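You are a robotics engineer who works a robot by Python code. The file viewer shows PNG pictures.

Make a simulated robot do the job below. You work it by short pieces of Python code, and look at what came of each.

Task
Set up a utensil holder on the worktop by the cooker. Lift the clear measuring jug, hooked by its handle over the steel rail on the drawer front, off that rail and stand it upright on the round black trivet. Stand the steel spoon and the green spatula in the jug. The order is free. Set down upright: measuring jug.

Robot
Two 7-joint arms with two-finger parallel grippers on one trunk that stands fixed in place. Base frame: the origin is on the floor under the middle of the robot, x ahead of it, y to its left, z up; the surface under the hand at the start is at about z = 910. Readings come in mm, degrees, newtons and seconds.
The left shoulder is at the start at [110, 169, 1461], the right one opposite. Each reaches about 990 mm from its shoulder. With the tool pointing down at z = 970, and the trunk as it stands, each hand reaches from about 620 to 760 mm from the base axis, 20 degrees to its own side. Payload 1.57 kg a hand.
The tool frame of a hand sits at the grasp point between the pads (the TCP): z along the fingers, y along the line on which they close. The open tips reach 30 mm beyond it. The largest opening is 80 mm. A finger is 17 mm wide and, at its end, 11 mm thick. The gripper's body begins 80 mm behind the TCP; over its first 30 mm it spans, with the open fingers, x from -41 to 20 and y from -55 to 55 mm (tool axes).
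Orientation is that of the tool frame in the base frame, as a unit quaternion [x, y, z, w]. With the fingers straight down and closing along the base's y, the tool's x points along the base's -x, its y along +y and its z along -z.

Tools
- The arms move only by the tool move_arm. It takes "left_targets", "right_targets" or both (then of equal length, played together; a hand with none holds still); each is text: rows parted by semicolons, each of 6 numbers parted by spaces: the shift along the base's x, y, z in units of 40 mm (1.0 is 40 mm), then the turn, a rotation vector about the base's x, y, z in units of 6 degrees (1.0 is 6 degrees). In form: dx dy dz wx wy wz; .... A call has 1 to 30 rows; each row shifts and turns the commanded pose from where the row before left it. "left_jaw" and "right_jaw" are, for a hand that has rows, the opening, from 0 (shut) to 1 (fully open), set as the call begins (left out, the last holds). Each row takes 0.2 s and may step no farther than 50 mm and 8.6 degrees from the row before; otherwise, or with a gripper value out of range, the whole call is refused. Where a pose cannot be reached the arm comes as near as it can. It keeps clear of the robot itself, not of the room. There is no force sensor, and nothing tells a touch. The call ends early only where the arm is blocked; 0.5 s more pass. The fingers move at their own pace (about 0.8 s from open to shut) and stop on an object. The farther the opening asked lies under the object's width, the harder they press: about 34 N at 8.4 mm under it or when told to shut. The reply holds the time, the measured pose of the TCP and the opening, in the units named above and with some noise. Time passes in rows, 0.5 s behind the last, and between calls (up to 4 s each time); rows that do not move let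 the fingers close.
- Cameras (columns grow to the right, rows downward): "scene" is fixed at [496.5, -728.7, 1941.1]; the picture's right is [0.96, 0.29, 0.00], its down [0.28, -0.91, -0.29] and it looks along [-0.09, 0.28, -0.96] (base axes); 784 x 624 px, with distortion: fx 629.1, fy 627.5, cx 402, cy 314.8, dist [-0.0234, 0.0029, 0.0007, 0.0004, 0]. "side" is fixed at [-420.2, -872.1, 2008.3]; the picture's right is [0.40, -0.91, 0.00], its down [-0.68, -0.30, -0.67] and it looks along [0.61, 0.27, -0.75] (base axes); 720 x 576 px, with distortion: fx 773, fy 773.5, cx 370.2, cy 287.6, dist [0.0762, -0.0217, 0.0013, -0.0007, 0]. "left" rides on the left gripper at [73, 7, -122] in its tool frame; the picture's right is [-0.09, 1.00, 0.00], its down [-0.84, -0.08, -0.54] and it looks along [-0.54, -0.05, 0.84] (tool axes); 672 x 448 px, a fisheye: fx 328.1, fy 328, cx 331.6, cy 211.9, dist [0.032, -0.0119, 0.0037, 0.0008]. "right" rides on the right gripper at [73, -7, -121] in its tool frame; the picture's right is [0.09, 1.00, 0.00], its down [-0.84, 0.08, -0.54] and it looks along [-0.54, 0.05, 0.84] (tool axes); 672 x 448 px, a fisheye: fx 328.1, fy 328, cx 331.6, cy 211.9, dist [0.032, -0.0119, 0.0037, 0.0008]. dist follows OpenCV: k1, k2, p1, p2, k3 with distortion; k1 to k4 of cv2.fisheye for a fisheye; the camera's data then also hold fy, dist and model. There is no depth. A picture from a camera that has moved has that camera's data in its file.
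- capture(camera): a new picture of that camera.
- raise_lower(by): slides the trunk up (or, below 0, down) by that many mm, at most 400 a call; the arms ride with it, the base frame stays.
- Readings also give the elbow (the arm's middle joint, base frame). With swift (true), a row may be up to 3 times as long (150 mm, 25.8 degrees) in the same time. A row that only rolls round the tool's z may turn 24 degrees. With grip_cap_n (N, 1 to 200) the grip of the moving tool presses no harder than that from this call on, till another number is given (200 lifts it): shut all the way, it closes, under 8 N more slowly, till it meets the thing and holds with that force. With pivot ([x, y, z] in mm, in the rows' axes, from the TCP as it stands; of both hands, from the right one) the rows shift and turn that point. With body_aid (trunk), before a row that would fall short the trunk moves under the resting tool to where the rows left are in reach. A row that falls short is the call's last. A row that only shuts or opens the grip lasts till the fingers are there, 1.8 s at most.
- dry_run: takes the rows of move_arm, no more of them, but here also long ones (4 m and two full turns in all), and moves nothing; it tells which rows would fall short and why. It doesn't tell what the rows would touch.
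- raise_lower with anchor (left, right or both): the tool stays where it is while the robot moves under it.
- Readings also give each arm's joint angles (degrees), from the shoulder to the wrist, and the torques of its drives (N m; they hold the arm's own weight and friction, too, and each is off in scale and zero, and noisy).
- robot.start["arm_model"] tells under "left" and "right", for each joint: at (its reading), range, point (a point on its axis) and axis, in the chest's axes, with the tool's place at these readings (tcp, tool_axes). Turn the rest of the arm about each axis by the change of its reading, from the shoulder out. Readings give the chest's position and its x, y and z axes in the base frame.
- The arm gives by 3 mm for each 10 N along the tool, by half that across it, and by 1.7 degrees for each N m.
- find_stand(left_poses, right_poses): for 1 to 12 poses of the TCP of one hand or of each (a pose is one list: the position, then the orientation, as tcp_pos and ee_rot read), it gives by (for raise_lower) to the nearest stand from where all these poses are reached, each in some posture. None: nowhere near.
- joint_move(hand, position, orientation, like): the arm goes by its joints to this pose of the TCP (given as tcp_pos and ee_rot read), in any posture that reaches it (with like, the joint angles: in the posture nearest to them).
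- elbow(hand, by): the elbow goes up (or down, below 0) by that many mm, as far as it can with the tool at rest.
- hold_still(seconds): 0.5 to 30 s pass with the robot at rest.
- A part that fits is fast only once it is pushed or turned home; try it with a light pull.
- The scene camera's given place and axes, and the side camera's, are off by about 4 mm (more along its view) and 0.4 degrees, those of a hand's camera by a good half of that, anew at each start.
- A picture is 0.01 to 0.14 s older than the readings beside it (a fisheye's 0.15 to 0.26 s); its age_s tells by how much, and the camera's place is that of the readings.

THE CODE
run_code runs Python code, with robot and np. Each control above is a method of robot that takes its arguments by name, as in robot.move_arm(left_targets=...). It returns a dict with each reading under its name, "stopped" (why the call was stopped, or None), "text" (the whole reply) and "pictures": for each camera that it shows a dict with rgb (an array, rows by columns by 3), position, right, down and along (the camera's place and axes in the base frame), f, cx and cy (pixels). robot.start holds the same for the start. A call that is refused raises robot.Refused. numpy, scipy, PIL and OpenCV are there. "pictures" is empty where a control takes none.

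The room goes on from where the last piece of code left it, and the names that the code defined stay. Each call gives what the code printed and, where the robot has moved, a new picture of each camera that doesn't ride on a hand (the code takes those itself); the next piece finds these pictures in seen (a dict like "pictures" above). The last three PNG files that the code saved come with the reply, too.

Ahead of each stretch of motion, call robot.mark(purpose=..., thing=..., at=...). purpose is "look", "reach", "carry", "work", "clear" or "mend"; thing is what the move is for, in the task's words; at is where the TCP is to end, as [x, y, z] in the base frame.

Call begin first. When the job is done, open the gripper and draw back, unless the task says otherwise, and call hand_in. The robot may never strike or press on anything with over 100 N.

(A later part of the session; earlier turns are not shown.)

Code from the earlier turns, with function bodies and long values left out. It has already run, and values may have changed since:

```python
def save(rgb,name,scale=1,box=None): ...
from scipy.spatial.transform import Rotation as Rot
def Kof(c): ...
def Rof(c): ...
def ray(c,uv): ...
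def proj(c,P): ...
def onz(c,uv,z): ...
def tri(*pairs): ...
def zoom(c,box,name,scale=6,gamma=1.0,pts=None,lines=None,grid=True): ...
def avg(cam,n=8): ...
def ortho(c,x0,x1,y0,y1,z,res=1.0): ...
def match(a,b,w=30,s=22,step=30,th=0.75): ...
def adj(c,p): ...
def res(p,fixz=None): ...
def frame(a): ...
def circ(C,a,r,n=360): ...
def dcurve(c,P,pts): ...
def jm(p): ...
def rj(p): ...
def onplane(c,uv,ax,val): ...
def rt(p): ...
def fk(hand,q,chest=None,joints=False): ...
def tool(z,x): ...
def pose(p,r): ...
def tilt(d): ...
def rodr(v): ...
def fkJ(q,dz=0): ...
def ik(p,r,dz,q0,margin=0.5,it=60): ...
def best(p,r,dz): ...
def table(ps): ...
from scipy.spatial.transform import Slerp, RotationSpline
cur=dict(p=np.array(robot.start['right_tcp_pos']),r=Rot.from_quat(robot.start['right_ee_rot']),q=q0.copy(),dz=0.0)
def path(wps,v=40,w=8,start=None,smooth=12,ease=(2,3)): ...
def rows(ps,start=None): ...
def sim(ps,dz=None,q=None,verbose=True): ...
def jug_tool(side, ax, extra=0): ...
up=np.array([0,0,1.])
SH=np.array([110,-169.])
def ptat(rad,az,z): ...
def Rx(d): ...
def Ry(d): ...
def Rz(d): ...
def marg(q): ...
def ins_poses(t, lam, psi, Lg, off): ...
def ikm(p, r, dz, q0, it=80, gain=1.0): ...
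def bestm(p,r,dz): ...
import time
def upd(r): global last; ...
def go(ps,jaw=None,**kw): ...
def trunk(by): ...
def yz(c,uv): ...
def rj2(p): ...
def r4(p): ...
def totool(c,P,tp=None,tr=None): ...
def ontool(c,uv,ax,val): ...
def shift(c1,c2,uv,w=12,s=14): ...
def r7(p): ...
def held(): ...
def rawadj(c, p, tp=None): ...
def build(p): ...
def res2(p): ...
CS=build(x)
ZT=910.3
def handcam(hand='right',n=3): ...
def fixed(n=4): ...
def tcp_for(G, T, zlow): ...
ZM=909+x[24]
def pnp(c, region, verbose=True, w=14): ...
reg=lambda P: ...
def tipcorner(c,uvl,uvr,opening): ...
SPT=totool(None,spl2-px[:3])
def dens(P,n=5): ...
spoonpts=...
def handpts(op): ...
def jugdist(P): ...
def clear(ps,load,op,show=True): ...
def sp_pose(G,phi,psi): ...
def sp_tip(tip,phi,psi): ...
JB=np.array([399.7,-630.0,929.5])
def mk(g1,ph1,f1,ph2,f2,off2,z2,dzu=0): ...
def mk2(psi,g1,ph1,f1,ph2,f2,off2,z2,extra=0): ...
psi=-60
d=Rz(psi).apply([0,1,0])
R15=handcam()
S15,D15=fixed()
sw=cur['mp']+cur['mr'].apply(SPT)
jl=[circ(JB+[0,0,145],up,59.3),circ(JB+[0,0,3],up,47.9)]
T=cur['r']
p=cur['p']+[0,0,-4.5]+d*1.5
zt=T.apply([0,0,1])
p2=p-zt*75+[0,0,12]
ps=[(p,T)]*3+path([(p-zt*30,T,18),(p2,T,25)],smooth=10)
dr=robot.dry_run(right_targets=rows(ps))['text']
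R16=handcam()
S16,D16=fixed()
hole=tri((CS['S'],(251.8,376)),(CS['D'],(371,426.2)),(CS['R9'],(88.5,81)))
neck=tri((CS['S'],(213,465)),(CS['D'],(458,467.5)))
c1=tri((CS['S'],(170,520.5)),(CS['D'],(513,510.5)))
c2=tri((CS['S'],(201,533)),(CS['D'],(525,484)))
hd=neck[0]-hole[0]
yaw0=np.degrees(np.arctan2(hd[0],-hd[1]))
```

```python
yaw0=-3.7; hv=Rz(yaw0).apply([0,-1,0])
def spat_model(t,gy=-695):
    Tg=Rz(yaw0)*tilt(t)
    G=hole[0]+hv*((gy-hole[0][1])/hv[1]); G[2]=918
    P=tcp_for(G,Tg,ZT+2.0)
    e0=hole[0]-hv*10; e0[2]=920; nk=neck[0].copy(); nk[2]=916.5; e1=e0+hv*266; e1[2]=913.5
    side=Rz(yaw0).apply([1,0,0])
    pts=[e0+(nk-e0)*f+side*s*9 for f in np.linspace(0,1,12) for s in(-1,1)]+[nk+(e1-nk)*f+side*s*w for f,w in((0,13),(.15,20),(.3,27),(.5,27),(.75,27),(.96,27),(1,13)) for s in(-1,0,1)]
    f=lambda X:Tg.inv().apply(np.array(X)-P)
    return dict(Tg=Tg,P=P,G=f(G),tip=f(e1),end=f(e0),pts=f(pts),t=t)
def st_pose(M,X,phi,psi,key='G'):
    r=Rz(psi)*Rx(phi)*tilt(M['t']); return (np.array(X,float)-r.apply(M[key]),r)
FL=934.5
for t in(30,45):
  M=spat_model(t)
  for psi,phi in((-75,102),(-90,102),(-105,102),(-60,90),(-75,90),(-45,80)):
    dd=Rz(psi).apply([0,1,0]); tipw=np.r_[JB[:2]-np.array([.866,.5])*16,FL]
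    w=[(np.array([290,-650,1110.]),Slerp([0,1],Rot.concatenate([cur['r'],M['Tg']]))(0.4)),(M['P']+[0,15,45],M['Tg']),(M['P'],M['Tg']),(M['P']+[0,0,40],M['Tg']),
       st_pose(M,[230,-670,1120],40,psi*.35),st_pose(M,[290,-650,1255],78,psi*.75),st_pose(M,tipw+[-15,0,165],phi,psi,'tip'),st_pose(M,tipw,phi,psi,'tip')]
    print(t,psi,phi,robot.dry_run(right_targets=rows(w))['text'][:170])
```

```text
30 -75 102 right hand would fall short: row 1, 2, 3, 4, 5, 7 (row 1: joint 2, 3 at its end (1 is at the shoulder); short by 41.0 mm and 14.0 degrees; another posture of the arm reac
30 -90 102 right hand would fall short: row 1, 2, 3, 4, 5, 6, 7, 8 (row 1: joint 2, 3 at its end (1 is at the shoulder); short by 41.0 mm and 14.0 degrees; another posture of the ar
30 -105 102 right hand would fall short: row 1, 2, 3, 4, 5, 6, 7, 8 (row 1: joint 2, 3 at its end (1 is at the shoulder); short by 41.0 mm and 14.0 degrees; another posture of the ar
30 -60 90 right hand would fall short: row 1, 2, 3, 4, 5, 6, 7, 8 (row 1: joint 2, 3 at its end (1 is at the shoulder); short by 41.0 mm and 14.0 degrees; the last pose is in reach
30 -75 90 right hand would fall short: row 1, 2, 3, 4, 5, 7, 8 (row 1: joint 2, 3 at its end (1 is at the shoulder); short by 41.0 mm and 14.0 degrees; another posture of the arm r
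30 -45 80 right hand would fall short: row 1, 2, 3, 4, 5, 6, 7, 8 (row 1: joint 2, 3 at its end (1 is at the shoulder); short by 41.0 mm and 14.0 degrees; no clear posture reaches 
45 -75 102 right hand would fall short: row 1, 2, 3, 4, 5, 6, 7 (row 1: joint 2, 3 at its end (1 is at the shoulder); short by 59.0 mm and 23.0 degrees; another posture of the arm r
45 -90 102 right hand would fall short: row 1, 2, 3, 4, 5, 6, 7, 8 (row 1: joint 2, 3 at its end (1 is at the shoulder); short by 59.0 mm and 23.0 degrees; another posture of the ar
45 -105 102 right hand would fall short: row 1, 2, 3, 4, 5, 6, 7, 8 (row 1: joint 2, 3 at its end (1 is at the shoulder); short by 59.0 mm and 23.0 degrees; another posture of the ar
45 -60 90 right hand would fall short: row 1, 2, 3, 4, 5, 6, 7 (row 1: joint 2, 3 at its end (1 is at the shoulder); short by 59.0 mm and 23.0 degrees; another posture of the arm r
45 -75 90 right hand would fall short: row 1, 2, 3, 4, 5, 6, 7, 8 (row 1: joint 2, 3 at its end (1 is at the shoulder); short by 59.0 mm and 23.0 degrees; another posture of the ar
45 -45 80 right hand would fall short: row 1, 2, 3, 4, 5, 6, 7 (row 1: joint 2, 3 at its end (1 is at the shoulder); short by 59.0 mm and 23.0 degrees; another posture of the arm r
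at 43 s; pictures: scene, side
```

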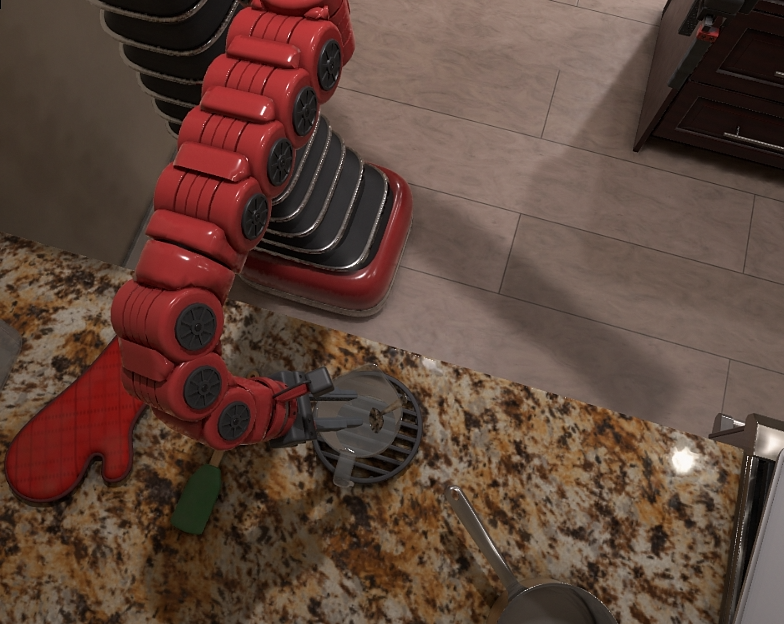

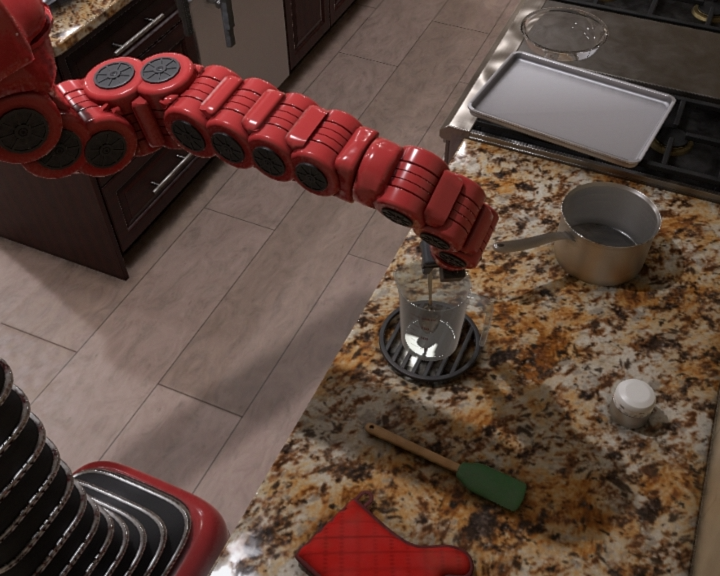

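```python
def wr(p,r):
    W=p-r.apply([0,0,215]); return (round(np.hypot(*(W[:2]-SH))),round(W[2]-215-cur['dz']))
def approach(M):
    return [(np.array([300,-685,1118.]),Rz(-38)*tilt(-14)),(np.array([212,-712,1045.]),Rz(-12)*tilt(8)),(M['P']+[0,-3,42],M['Tg'])]
def carry(M,psi,phi,off=16,ex=0):
    tipw=np.r_[JB[:2]-np.array([.866,.5])*off,FL]
    return [(M['P']+[0,-4,35],M['Tg']),st_pose(M,[200,-715,1065],M['t']-5,psi*.15),st_pose(M,[240,-690,1190],70,psi*.55),st_pose(M,tipw+[-75,-10,165+ex],phi-4,psi*.95,'tip'),st_pose(M,tipw+[-8,0,162+ex],phi,psi,'tip'),st_pose(M,tipw+[0,0,80],phi,psi,'tip'),st_pose(M,tipw,phi,psi,'tip')]
for t in(35,45):
  M=spat_model(t)
  for psi,phi in((-65,102),(-72,102),(-80,102),(-90,102),(-65,95)):
    w=approach(M)+[(M['P'],M['Tg'])]+carry(M,psi,phi)
    print(t,psi,phi,[wr(*x) for x in w]); print('     ',robot.dry_run(right_targets=rows(w))['text'][:170])
```

```text
35 -65 102 [(579, 1017), (525, 948), (406, 850), (403, 808), (407, 843), (539, 995), (638, 1074), (595, 1060), (581, 1040), (581, 958), (581, 878)]
      right hand would fall short: row 7, 8, 9, 10, 11 (row 7: joint 6 at its end (1 is at the shoulder); short by 40.0 mm and 16.0 degrees; the last pose is in reach with the 
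35 -72 102 [(579, 1017), (525, 948), (406, 850), (403, 808), (407, 843), (539, 995), (632, 1074), (570, 1060), (550, 1040), (551, 958), (551, 878)]
      right hand would fall short: row 7, 8 (row 7: joint 6 at its end (1 is at the shoulder); short by 36.0 mm and 15.0 degrees; another posture of the arm reaches the last po
35 -80 102 [(579, 1017), (525, 948), (406, 850), (403, 808), (407, 843), (539, 995), (624, 1074), (539, 1060), (515, 1040), (515, 958), (515, 878)]
      right hand would fall short: row 7, 8, 9 (row 7: joint 6 at its end (1 is at the shoulder); short by 27.0 mm and 11.0 degrees; another posture of the arm reaches the last
35 -90 102 [(579, 1017), (525, 948), (406, 850), (403, 808), (407, 843), (539, 995), (614, 1074), (500, 1060), (469, 1040), (469, 958), (469, 878)]
      right hand would fall short: row 7, 8, 9, 10, 11 (row 7: joint 6 at its end (1 is at the shoulder); short by 9.0 mm and 4.0 degrees; another posture of the arm reaches th
35 -65 95 [(579, 1017), (525, 948), (406, 850), (403, 808), (407, 843), (539, 995), (638, 1074), (578, 1088), (569, 1070), (570, 988), (570, 908)]
      right hand would fall short: row 7, 8, 9 (row 7: joint 6 at its end (1 is at the shoulder); short by 40.0 mm and 16.0 degrees; another posture of the arm reaches the last
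45 -65 102 [(579, 1017), (525, 948), (374, 824), (371, 782), (375, 817), (538, 996), (611, 1097), (585, 1097), (574, 1078), (575, 996), (575, 916)]
      right hand would fall short: row 7, 8 (row 7: joint 6 at its end (1 is at the shoulder); short by 4.0 mm and 1.0 degrees; another posture of the arm reaches the last pose
45 -72 102 [(579, 1017), (525, 948), (374, 824), (371, 782), (375, 817), (538, 996), (606, 1097), (561, 1097), (546, 1078), (546, 996), (546, 916)]
      right hand would fall short: row 8, 9 (row 8: joint 2, 6 at its end (1 is at the shoulder); short by 18.0 mm and 8.0 degrees; another posture of the arm reaches the last 
45 -80 102 [(579, 1017), (525, 948), (374, 824), (371, 782), (375, 817), (538, 996), (600, 1097), (533, 1097), (512, 1078), (513, 996), (513, 916)]
      right hand would fall short: row 8, 9, 10 (row 8: joint 2, 6 at its end (1 is at the shoulder); short by 34.0 mm and 16.0 degrees; another posture of the arm reaches the 
45 -90 102 [(579, 1017), (525, 948), (374, 824), (371, 782), (375, 817), (538, 996), (592, 1097), (497, 1097), (470, 1078), (470, 996), (470, 916)]
      right hand would fall short: row 8, 9, 10, 11 (row 8: joint 2, 6 at its end (1 is at the shoulder); short by 44.0 mm and 22.0 degrees; another posture of the arm reaches 
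45 -65 95 [(579, 1017), (525, 948), (374, 824), (371, 782), (375, 817), (538, 996), (611, 1097), (567, 1122), (562, 1106), (563, 1024), (563, 944)]
      right hand would fall short: row 7, 8, 9 (row 7: joint 6 at its end (1 is at the shoulder); short by 4.0 mm and 1.0 degrees; another posture of the arm reaches the last p
at 43 s; pictures: scene, side
```

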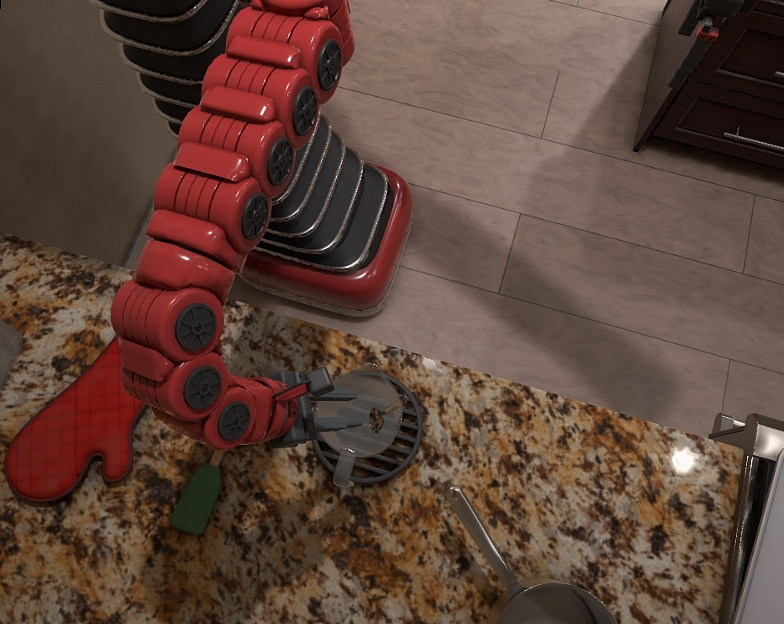

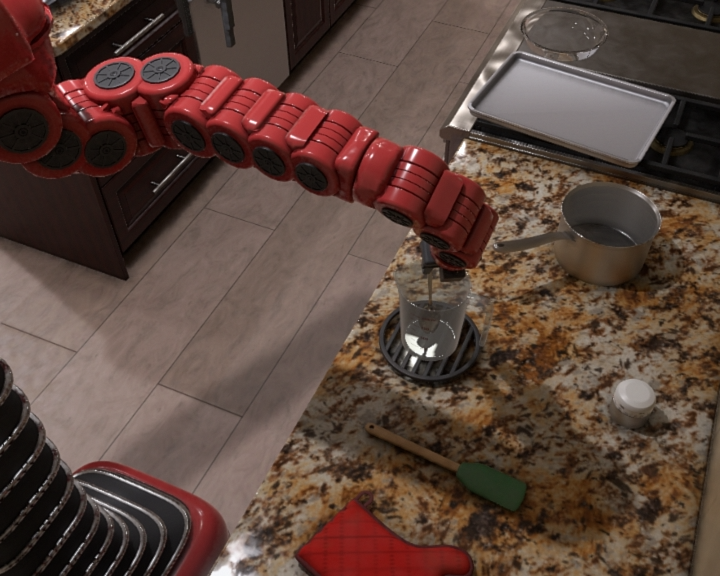

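```python
import re
def short(txt):
    if txt.startswith('every'): return 0
    m=re.search(r'short by ([\d.]+) mm',txt); n=len(re.search(r'row ([\d, ]+)',txt).group(1).split(','))
    return float(m.group(1))+n*3
def carry2(M,psi,phi,a,off=16,ex=0,start=None):
    tipw=np.r_[JB[:2]-np.array([.866,.5])*off,FL]
    w=[(M['P']+[0,-4,30],M['Tg'],18),st_pose(M,[205,a['y1'],1060],a['p1'],psi*a['f1']),st_pose(M,[a['x2'],a['y2'],1215],a['p2'],psi*a['f2']),
       st_pose(M,tipw+[-50,-8,168+ex],a['p3'],psi,'tip'),st_pose(M,tipw+[-6,0,150+ex],phi-2,psi,'tip')+(28,),st_pose(M,tipw+[0,0,20],phi,psi,'tip')+(32,),st_pose(M,tipw,phi,psi,'tip')+(9,)]
    return path(w,v=40,w=8,smooth=11,start=start or (M['P'],M['Tg']))
rng=np.random.default_rng(0); results=[]
t0=time.time()
for i in range(60):
    t=rng.choice([35,40,45]); M=spat_model(t); psi=rng.choice([-62,-66,-70,-74]); phi=rng.choice([100,103])
    a=dict(y1=rng.uniform(-725,-705),p1=t+rng.uniform(-10,0),f1=rng.uniform(.1,.3),x2=rng.uniform(235,275),y2=rng.uniform(-700,-660),p2=t+rng.uniform(15,35),f2=rng.uniform(.6,.9),p3=rng.uniform(82,98))
    ps=carry2(M,psi,phi,a); c=clear(ps,M['pts'],16,show=False)
    if c[:-6,4].min()<10 or len(ps)>26: continue
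    w=approach(M)+[(M['P'],M['Tg'])]+ps
    s=short(robot.dry_run(right_targets=rows(w))['text']); results.append((s,t,psi,phi,a,len(ps),c[:-6,4].min()))
print(time.time()-t0,len(results))
for r_ in sorted(results,key=lambda r:r[0])[:12]: print(r_[:4],{k:round(v,2) for k,v in r_[4].items()},r_[5],round(r_[6]))
```

```text
19.947707176208496 43
(0, np.int64(35), np.int64(-74), np.int64(100)) {'y1': -716.87, 'p1': np.float64(34.1), 'f1': 0.11, 'x2': 267.91, 'y2': -683.38, 'p2': np.float64(66.6), 'f2': 0.6, 'p3': 87.84} 26 16
(0, np.int64(35), np.int64(-70), np.int64(100)) {'y1': -710.78, 'p1': np.float64(29.6), 'f1': 0.2, 'x2': 266.59, 'y2': -696.29, 'p2': np.float64(61.58), 'f2': 0.66, 'p3': 94.93} 26 16
(11.0, np.int64(35), np.int64(-74), np.int64(103)) {'y1': -713.57, 'p1': np.float64(28.22), 'f1': 0.22, 'x2': 248.52, 'y2': -684.34, 'p2': np.float64(67.81), 'f2': 0.67, 'p3': 91.97} 26 17
(15.0, np.int64(40), np.int64(-66), np.int64(100)) {'y1': -722.51, 'p1': np.float64(36.71), 'f1': 0.23, 'x2': 259.62, 'y2': -684.65, 'p2': np.float64(74.94), 'f2': 0.89, 'p3': 92.97} 26 17
(15.0, np.int64(35), np.int64(-74), np.int64(100)) {'y1': -705.23, 'p1': np.float64(26.83), 'f1': 0.29, 'x2': 267.04, 'y2': -680.75, 'p2': np.float64(66.27), 'f2': 0.78, 'p3': 92.48} 26 17
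(16.0, np.int64(35), np.int64(-74), np.int64(100)) {'y1': -722.18, 'p1': np.float64(31.7), 'f1': 0.24, 'x2': 241.68, 'y2': -684.18, 'p2': np.float64(68.21), 'f2': 0.77, 'p3': 91.25} 26 17
(16.0, np.int64(40), np.int64(-70), np.int64(100)) {'y1': -715.34, 'p1': np.float64(31.83), 'f1': 0.29, 'x2': 270.91, 'y2': -661.57, 'p2': np.float64(67.08), 'f2': 0.75, 'p3': 95.32} 26 16
(17.0, np.int64(35), np.int64(-74), np.int64(103)) {'y1': -717.7, 'p1': np.float64(26.05), 'f1': 0.23, 'x2': 272.09, 'y2': -682.38, 'p2': np.float64(69.09), 'f2': 0.75, 'p3': 88.8} 26 17
(18.0, np.int64(35), np.int64(-74), np.int64(100)) {'y1': -706.42, 'p1': np.float64(25.66), 'f1': 0.27, 'x2': 237.67, 'y2': -686.23, 'p2': np.float64(58.61), 'f2': 0.89, 'p3': 91.0} 26 16
(18.0, np.int64(40), np.int64(-74), np.int64(100)) {'y1': -721.25, 'p1': np.float64(36.73), 'f1': 0.14, 'x2': 258.11, 'y2': -675.91, 'p2': np.float64(74.25), 'f2': 0.62, 'p3': 90.0} 26 16
(18.0, np.int64(45), np.int64(-62), np.int64(100)) {'y1': -718.44, 'p1': np.float64(36.75), 'f1': 0.23, 'x2': 249.51, 'y2': -686.8, 'p2': np.float64(78.87), 'f2': 0.66, 'p3': 90.19} 25 16
(18.0, np.int64(45), np.int64(-62), np.int64(100)) {'y1': -706.1, 'p1': np.float64(36.63), 'f1': 0.27, 'x2': 267.89, 'y2': -684.35, 'p2': np.float64(69.34), 'f2': 0.85, 'p3': 92.89} 26 16
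at 43 s; pictures: scene, side
```

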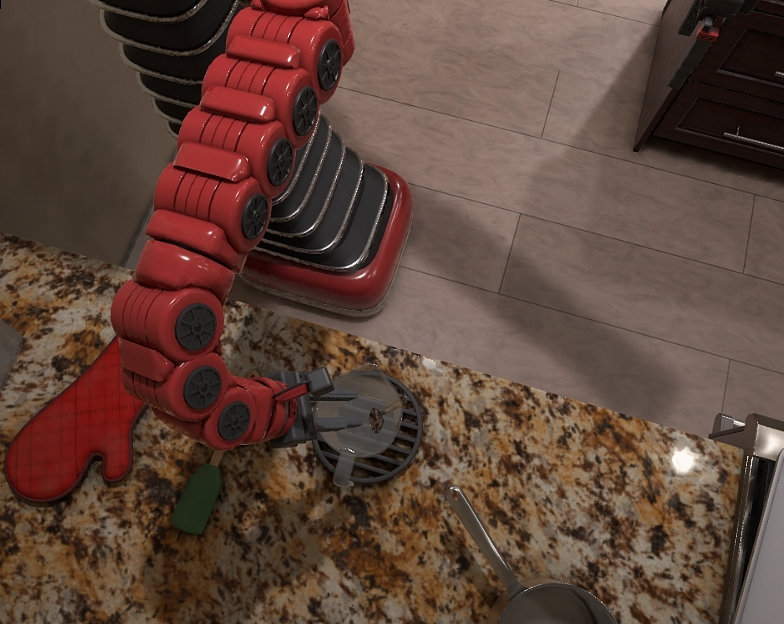

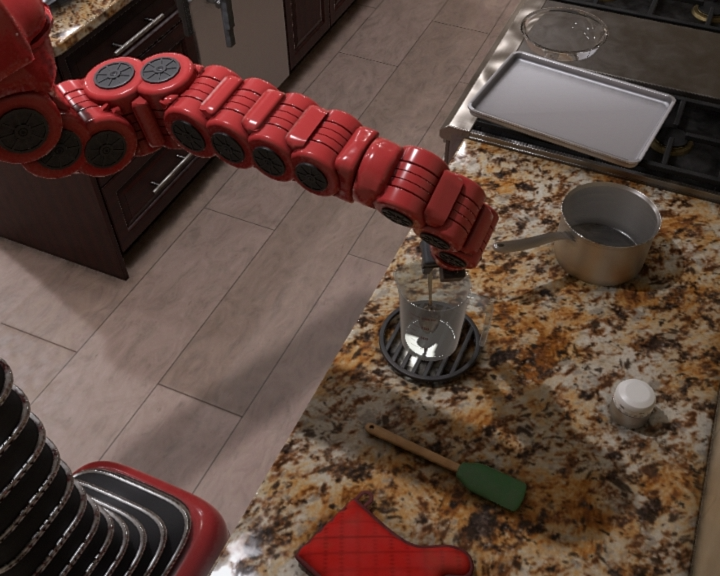

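```python
M=spat_model(35); print(M['P'])
w=approach(M); w[-1]=(M['P']+[0,-2,26],M['Tg'],28)
ps=path(w,v=38,w=8,smooth=12)
clear(ps,None,40)
dr=robot.dry_run(right_targets=rows(ps+[(M['P'],M['Tg'])]))['text']; print(dr); assert dr.startswith('every row')
robot.mark(purpose='reach',thing='green spatula',at=[float(v) for v in M['P']])
r=go(ps+[ps[-1]],jaw=0.5)
R17=handcam(); S17,D17=fixed()
sw=M['P']+M['Tg'].apply(M['pts'])
zoom(R17,(0,0,672,448),'a.png',2,gamma=0.7,pts=sw)
zoom(D17,(365,215,505,395),'b.png',5,lines=jl)
```

```text
[ 192.40919681 -684.77685274  941.74996104]
tcp | jug: hand load | pan: hand load | table: hand load
   377   -643   1135     36     36    150    150    194    194
   360   -652   1131     25     25    162    162    190    190
   339   -664   1126     21     21    178    178    185    185
   317   -675   1121     24     24    197    197    180    180
   297   -685   1113     35     35    215    215    171    171
   276   -692   1098     53     53    233    233    157    157
   257   -698   1082     71     71    251    251    141    141
   238   -704   1066     88     88    267    267    125    125
   219   -709   1049     92     92    275    275    108    108
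   209   -707   1030     85     85    279    279     89     89
   203   -700   1010     80     80    282    282     68     68
   198   -694    989     81     81    287    287     48     48
   194   -688    973     88     88    292    292     33     33
   192   -687    968     90     90    294    294     28     28
every row is in reach
t 46.3 stopped None tcp [ 192.  -685.   971.1] err [-0.4  1.8  3.4] rot err [-0.  -0.1 -0. ] open 40.0 q [ 46.    1.3  32.9  23.1  38.6 -24.2  53.1] dz 96.9
   torques [-0.96, 11.12, 6.32, 1.66, -0.58, 0.41, 0.06] elbow [67.5, -394.7, 1189.0]
at 46 s; pictures: scene, side, a.png, b.png
```

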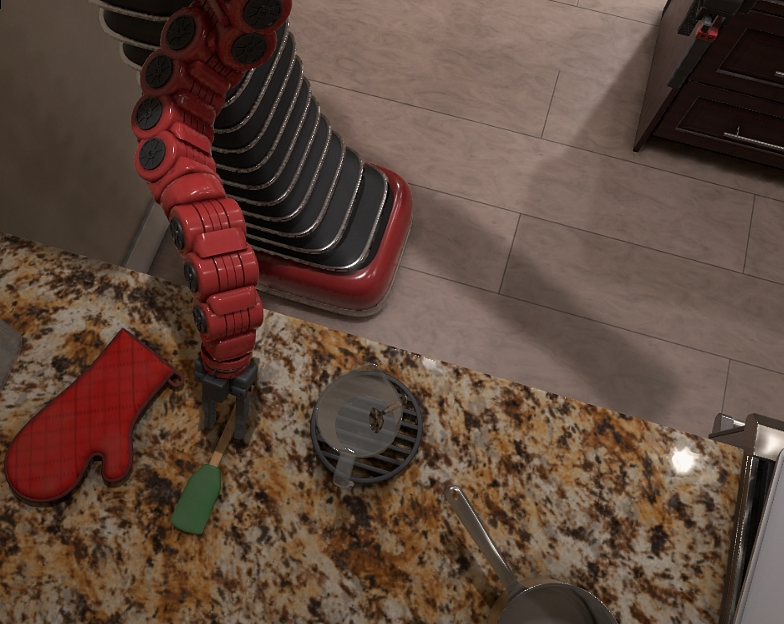

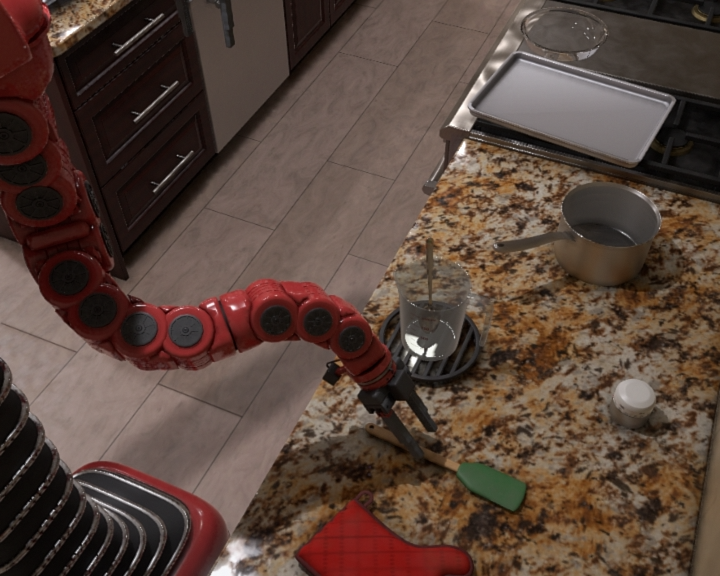

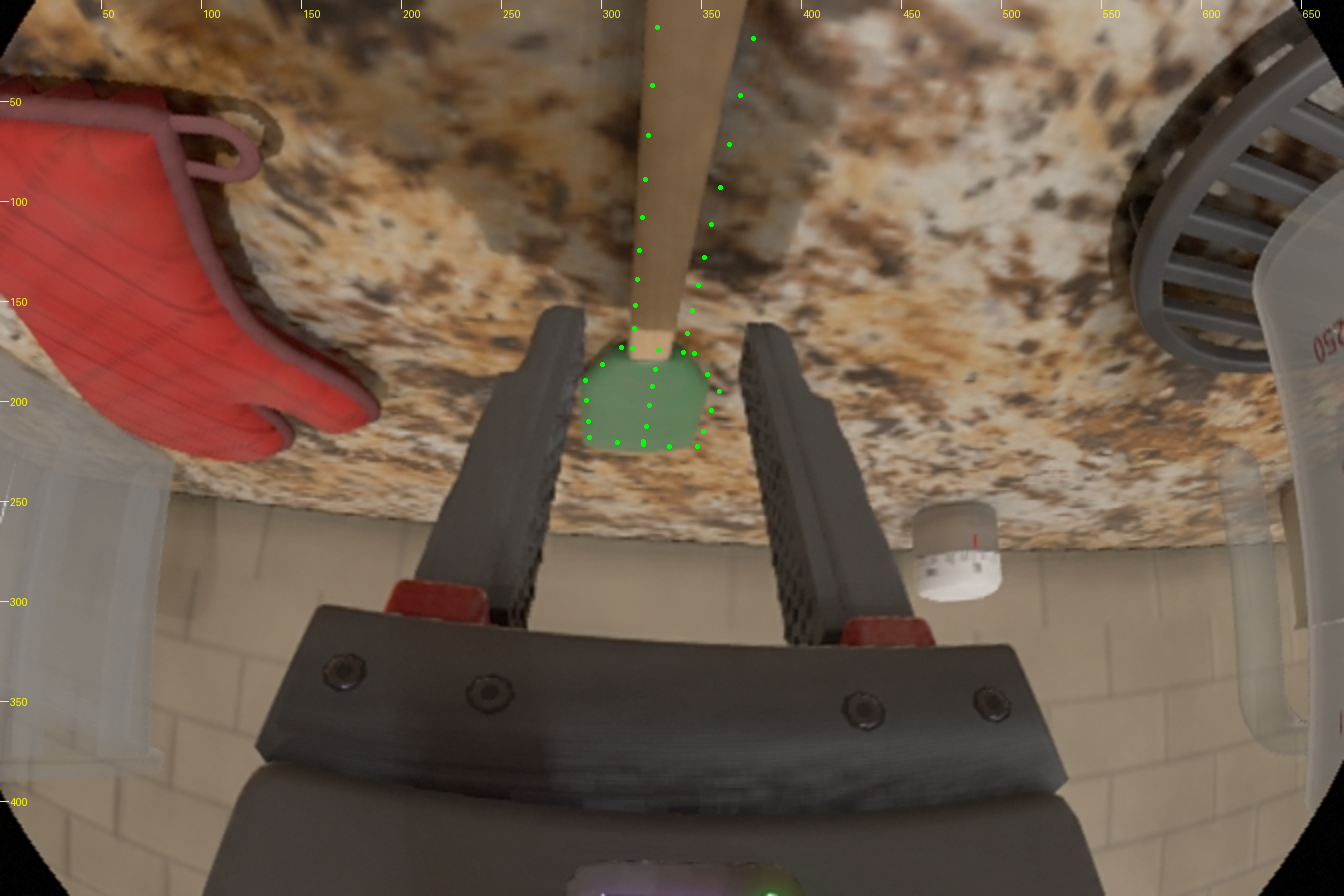

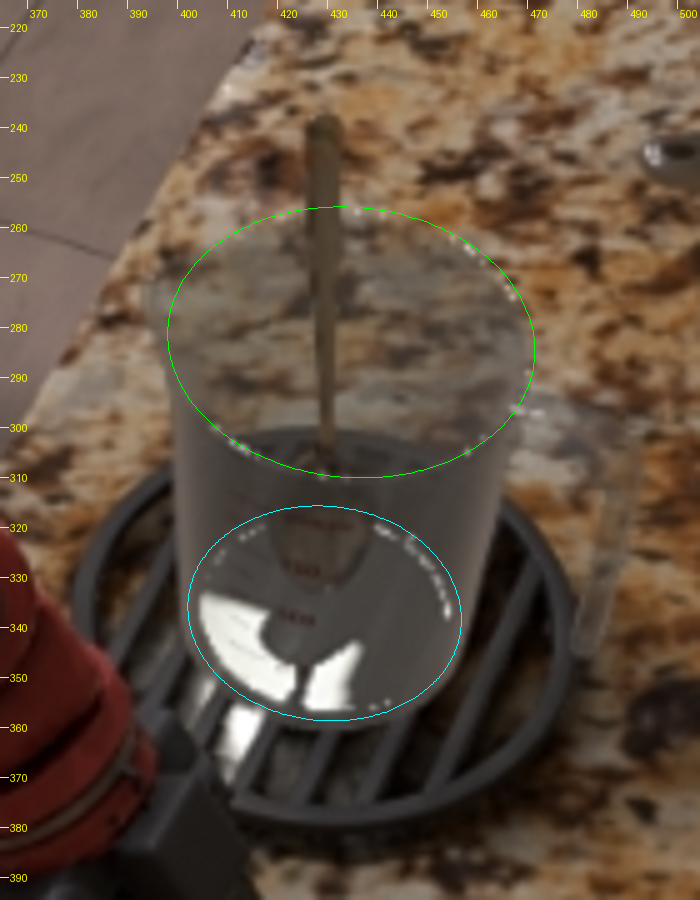

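```python
reg2=lambda P:(P[:,1]<-620)&(P[:,1]>-820)&(P[:,0]>100)&(P[:,0]<300)&(abs(P[:,0]-190)>32)
R17p,px=pnp(R17,reg2)
tc=tipcorner(R17p,(291,153.3),(373.3,161),40.0); rd=cur['mp']+cur['mr'].apply([8.5,0,30])
print('corner seen',tc.round(1),'by readings',rd.round(1),'table',ZM)
hc=[onz(R17p,uv,921) for uv in[(347.5,0),(339,70),(332,125),(327,165)]]; print(np.round(hc,1))
xs=np.interp(-tc[1],[-h[1] for h in hc],[h[0] for h in hc]); print('handle x',xs)
dzn=(ZM+2.5)-(tc[2]+rd[2]+px[2])/2
p=cur['p']+[xs-tc[0],0,dzn]; print(p-cur['p'])
assert abs(xs-tc[0])<6 and -36<dzn<-22
ps=path([(p+[0,0,7],M['Tg'],16),(p,M['Tg'],7)],smooth=8)
dr=robot.dry_run(right_targets=rows(ps))['text']; print(len(ps),dr); assert dr.startswith('every row')
r=go(ps)
R18=handcam(); R18p,px=pnp(R18,reg2)
tc=tipcorner(R18p,(291,153.3),(373.3,161),40.0); print('corner',tc.round(1),(cur['mp']+cur['mr'].apply([8.5,0,30])).round(1))
zoom(R18,(170,0,500,300),'a.png',3,gamma=0.7)
```

```text
pnp 145 [ 2.21  0.71  0.73 -0.19 -0.16  0.02] 0.06
corner seen [ 193.5 -693.7  942.8] by readings [ 191.4 -695.2  941.6] table 910.8974066090548
[[ 196.6 -619.2  921. ]
 [ 194.6 -655.3  921. ]
 [ 192.2 -696.1  921. ]
 [ 189.6 -739.5  921. ]]
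handle x 192.3329989886419
[ -1.20437024   0.         -29.17647519]
4 every row is in reach
t 47.5 stopped None tcp [ 190.2 -686.   940.7] err [-1.   0.8  2.1] rot err [-0.   0.1  0. ] open 40.0 q [ 46.6   1.6  28.4  22.1  30.8 -23.3  49.5] dz 95.8
   torques [-0.45, 10.12, 6.1, 1.59, -0.63, 0.3, 0.11] elbow [80.3, -390.5, 1162.0]
pnp 125 [ 0.51  0.51  1.41 -0.04 -0.08 -0.06] 0.07
corner [ 190.3 -694.4  914.9] [ 189.5 -696.2  911.3]
at 48 s; pictures: scene, side, a.png
```

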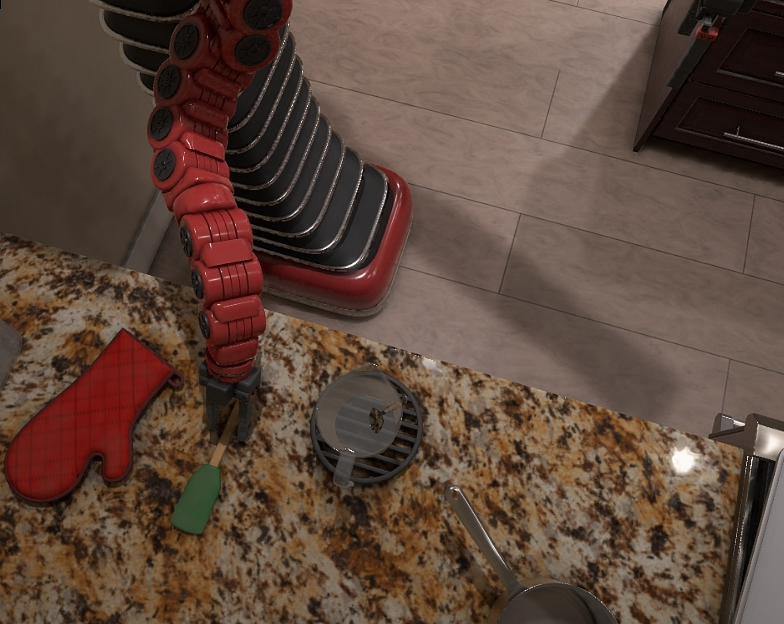

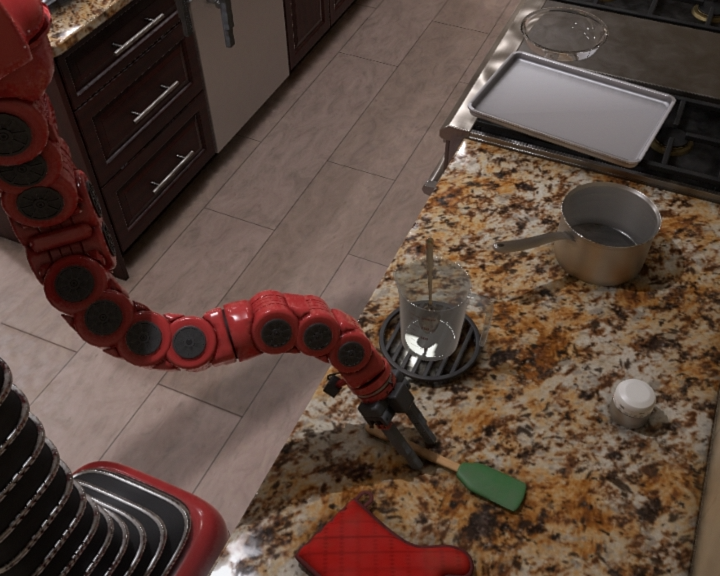

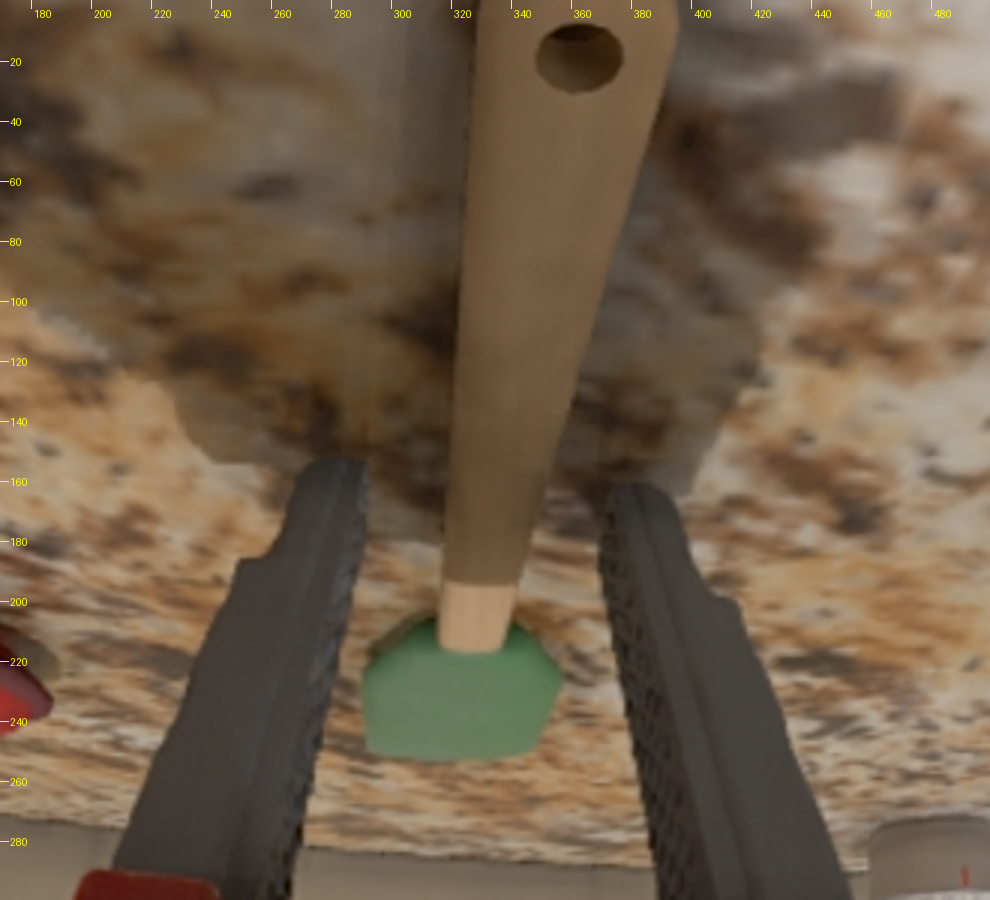

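```python
r=go([(cur['p']+[0.8,0,0],M['Tg'])]*3,jaw=0)
R19=handcam(); zoom(R19,(170,0,500,300),'a.png',3,gamma=0.7)
# spatula in the tool frame, from where it lay
Wp={k:M['P']+M['Tg'].apply(M[k]) for k in('G','tip','end','pts')}
M2=dict(M); M2['P']=cur['p'].copy()
off=np.array([1.0,0.6,1.0])
for k in Wp: 
    v=totool(None,Wp[k]-off); M2[k]=v
dy=M2['G'][1]
for k in Wp: M2[k]=M2[k]-[0,dy,0]
print(dy,M2['G'].round(1),M2['tip'].round(1),M2['end'].round(1))
results=[]
for i in range(70):
    t=35; psi=rng.choice([-66,-70,-74,-80,-86]); phi=rng.choice([101,104])
    a=dict(y1=rng.uniform(-720,-690),p1=t+rng.uniform(-12,2),f1=rng.uniform(.1,.35),x2=rng.uniform(235,275),y2=rng.uniform(-700,-660),p2=t+rng.uniform(15,40),f2=rng.uniform(.55,.9),p3=rng.uniform(84,98))
    ps=carry2(M2,psi,phi,a); c=clear(ps,M2['pts'],16,show=False)
    if c[:-6,4].min()<10 or len(ps)>30: continue
    s=short(robot.dry_run(right_targets=rows(ps))['text']); results.append((s,int(psi),int(phi),a,len(ps),c[:-6,4].min()))
print(len(results),sum(r_[0]==0 for r_ in results))
for r_ in sorted(results,key=lambda r:r[0])[:16]: print(r_[:3],{k:round(float(v),2) for k,v in r_[3].items()},r_[4],round(r_[5]))
```

```text
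t 48.7 stopped None tcp [ 190.8 -684.2  940.1] err [-1.2  2.6  1.5] rot err [0.2 0.1 0. ] open 15.7 q [ 46.6   1.6  28.4  22.2  30.6 -23.4  49.7] dz 95.8
   torques [-0.25, 10.75, 6.22, 1.89, -0.62, 0.32, 0.09] elbow [80.3, -390.5, 1162.0]
0.7287647531308227 [ 3.8  0.  25.5] [-131.8   -0.   125.3] [ 82.8   0.  -31.9]
70 30
(0, -70, 104) {'y1': -700.08, 'p1': 32.24, 'f1': 0.12, 'x2': 258.28, 'y2': -670.56, 'p2': 69.89, 'f2': 0.76, 'p3': 85.83} 26 16
(0, -74, 101) {'y1': -710.31, 'p1': 35.99, 'f1': 0.22, 'x2': 270.82, 'y2': -681.61, 'p2': 68.88, 'f2': 0.72, 'p3': 93.92} 26 16
(0, -70, 101) {'y1': -693.3, 'p1': 26.72, 'f1': 0.1, 'x2': 263.85, 'y2': -672.94, 'p2': 66.42, 'f2': 0.79, 'p3': 92.21} 26 16
(0, -70, 104) {'y1': -715.08, 'p1': 32.65, 'f1': 0.19, 'x2': 271.6, 'y2': -669.94, 'p2': 56.84, 'f2': 0.88, 'p3': 84.35} 27 17
(0, -70, 104) {'y1': -706.47, 'p1': 35.28, 'f1': 0.25, 'x2': 266.58, 'y2': -692.5, 'p2': 57.91, 'f2': 0.68, 'p3': 90.92} 26 17
(0, -74, 101) {'y1': -695.33, 'p1': 25.42, 'f1': 0.31, 'x2': 270.56, 'y2': -696.98, 'p2': 50.23, 'f2': 0.65, 'p3': 89.61} 26 18
(0, -74, 104) {'y1': -717.86, 'p1': 33.94, 'f1': 0.22, 'x2': 240.19, 'y2': -685.36, 'p2': 59.52, 'f2': 0.64, 'p3': 88.12} 26 16
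(0, -74, 104) {'y1': -696.14, 'p1': 27.65, 'f1': 0.16, 'x2': 264.02, 'y2': -680.96, 'p2': 53.73, 'f2': 0.58, 'p3': 94.32} 26 16
(0, -70, 104) {'y1': -693.29, 'p1': 30.14, 'f1': 0.14, 'x2': 244.03, 'y2': -681.86, 'p2': 71.3, 'f2': 0.78, 'p3': 87.84} 26 17
(0, -70, 104) {'y1': -698.5, 'p1': 35.77, 'f1': 0.34, 'x2': 267.09, 'y2': -695.11, 'p2': 53.11, 'f2': 0.77, 'p3': 87.8} 26 16
(0, -74, 101) {'y1': -714.79, 'p1': 33.67, 'f1': 0.31, 'x2': 240.31, 'y2': -679.33, 'p2': 59.88, 'f2': 0.83, 'p3': 90.51} 26 17
(0, -80, 104) {'y1': -703.02, 'p1': 36.7, 'f1': 0.2, 'x2': 274.51, 'y2': -683.38, 'p2': 54.57, 'f2': 0.82, 'p3': 87.8} 28 16
(0, -80, 101) {'y1': -696.82, 'p1': 33.6, 'f1': 0.31, 'x2': 240.47, 'y2': -670.1, 'p2': 61.75, 'f2': 0.66, 'p3': 94.28} 27 17
(0, -70, 104) {'y1': -714.09, 'p1': 27.14, 'f1': 0.25, 'x2': 249.23, 'y2': -670.55, 'p2': 64.81, 'f2': 0.62, 'p3': 92.54} 26 17
(0, -74, 104) {'y1': -717.74, 'p1': 28.31, 'f1': 0.18, 'x2': 257.82, 'y2': -673.88, 'p2': 54.53, 'f2': 0.71, 'p3': 97.89} 27 17
(0, -80, 101) {'y1': -703.53, 'p1': 27.11, 'f1': 0.21, 'x2': 236.83, 'y2': -667.62, 'p2': 72.69, 'f2': 0.81, 'p3': 90.94} 26 17
at 49 s; pictures: scene, side, a.png
```

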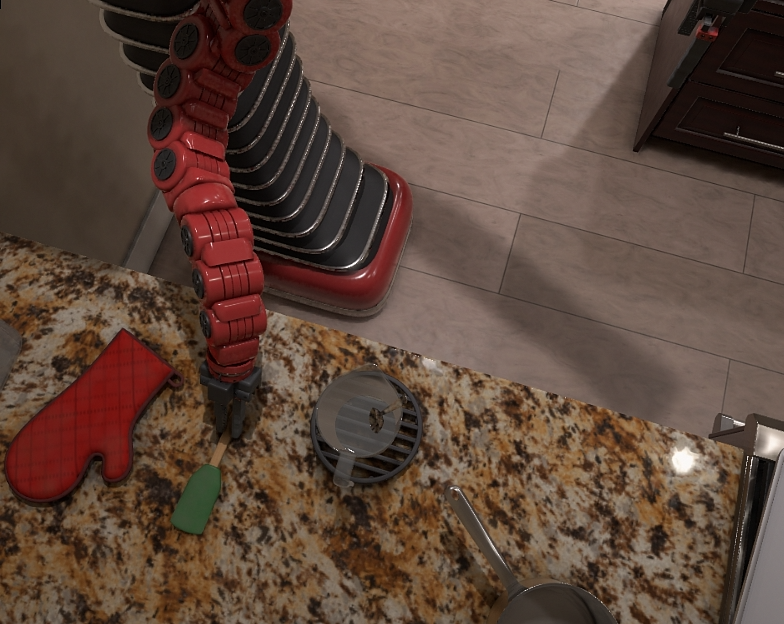

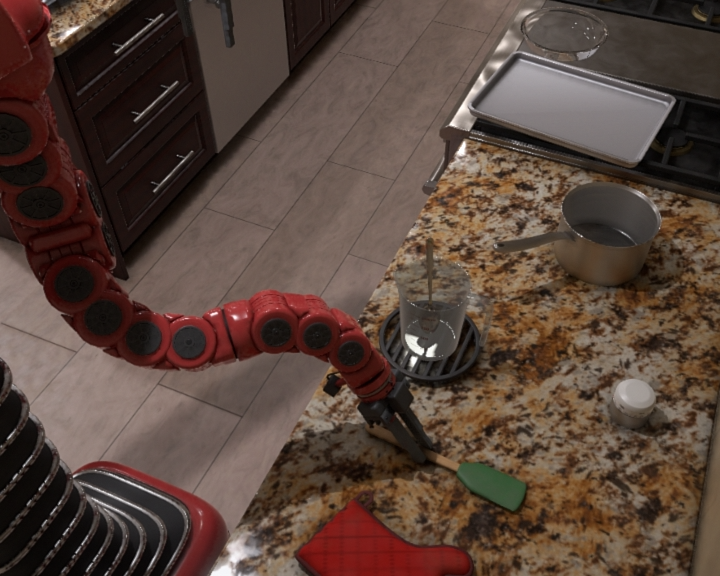

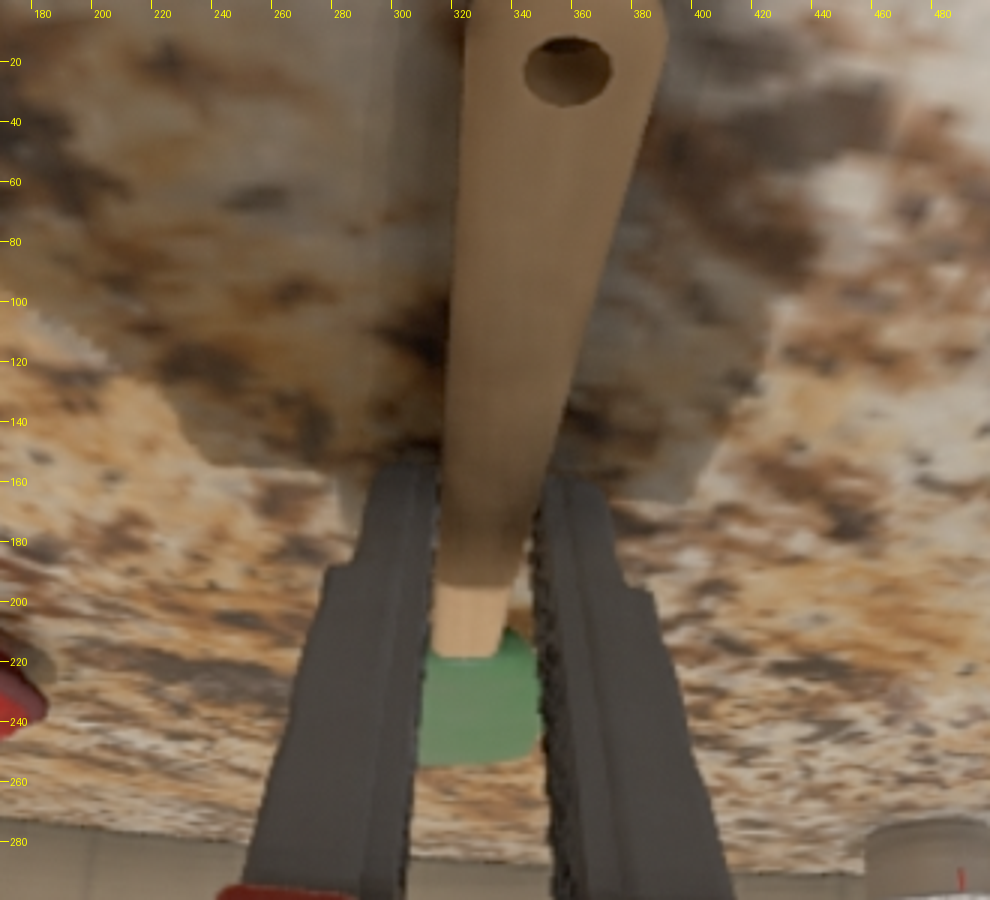

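```python
psi=-72; phi=103.5; dd=Rz(psi).apply([0,1,0])
tipw=np.r_[JB[:2]-dd[:2]*10,FL]
w=[(cur['p']+[0,-3,30],M['Tg'],18),st_pose(M2,[205,-700,1060],31,psi*.2),st_pose(M2,[258,-680,1215],62,psi*.72),st_pose(M2,tipw+[-50,-10,168],90,psi,'tip'),st_pose(M2,tipw+[0,0,156],phi-3,psi,'tip')+(28,)]
psA=path(w,v=40,w=8,smooth=11)
psB=path([st_pose(M2,tipw+[0,0,22],phi,psi,'tip')+(32,),st_pose(M2,tipw,phi,psi,'tip')+(9,)],start=psA[-1],smooth=10)
clear(psA+psB,M2['pts'],16)
dr=robot.dry_run(right_targets=rows(psA+psB))['text']; print(len(psA),len(psB),dr); assert dr.startswith('every row')
robot.mark(purpose='carry',thing='green spatula',at=[float(v) for v in psB[-1][0]])
r=go(psA+[psA[-1]])
R20=handcam(); S20,D20=fixed()
sw=cur['mp']+cur['mr'].apply(M2['pts'])
zoom(R20,(100,0,570,448),'a.png',2.3,gamma=0.7,pts=sw,lines=jl)
zoom(D20,(340,150,540,400),'b.png',4,pts=sw,lines=jl)
zoom(S20,(240,320,450,510),'c.png',5,pts=sw,lines=jl)
```

```text
tcp | jug: hand load | pan: hand load | table: hand load
   192   -687    944     92    146    294    359      4      6
   192   -689    959     91    145    294    354     19     20
   193   -691    980     87    140    292    347     40     32
   196   -694   1006     85    131    290    336     65     38
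   199   -697   1034     89    121    290    328     92     44
   202   -699   1061    105    111    295    322    120     51
   206   -701   1087    123    110    303    319    146     61
   212   -700   1112    120    113    310    316    171     73
   218   -698   1135    116    120    307    314    193     86
   225   -696   1159    118    128    305    315    217    100
   231   -694   1183    126    135    306    317    240    115
   238   -692   1206    138    140    309    319    264    131
   246   -689   1228    153    137    313    313    287    148
   257   -683   1243    159    122    310    299    303    157
   273   -675   1254    162     96    305    277    314    164
   288   -666   1264    167     65    301    250    326    172
   303   -658   1274    174     34    297    224    338    182
   318   -652   1276    177     21    288    195    342    187
   329   -651   1267    170     30    274    167    335    182
   334   -651   1262    167     34    268    156    332    180
   333   -652   1253    157     29    261    153    322    171
   332   -652   1227    131     18    245    148    297    145
   330   -653   1198    103     17    229    147    268    117
   328   -653   1169     74     18    215    152    239     89
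   326   -654   1141     46     15    204    158    212     62
   325   -654   1122     27     14    198    162    193     43
   325   -654   1113     18     12    195    164    184     34
   325   -654   1106     11     10    193    166    177     27
   325   -654   1103      8      9    192    166    174     24
20 9 every row is in reach
t 55.7 stopped None tcp [ 333.2 -650.5 1265.2] err [-0.5  1.   2.8] rot err [0.1 0.2 0.3] open 15.7 q [136.3  26.6 -28.3   3.1  57.6 -33.7  92.1] dz 103.8
   torques [-0.35, 13.12, -2.08, 2.77, 2.07, 0.12, 0.1] elbow [43.4, -541.4, 1371.6]
at 56 s; pictures: scene, side, a.png, b.png, c.png
```

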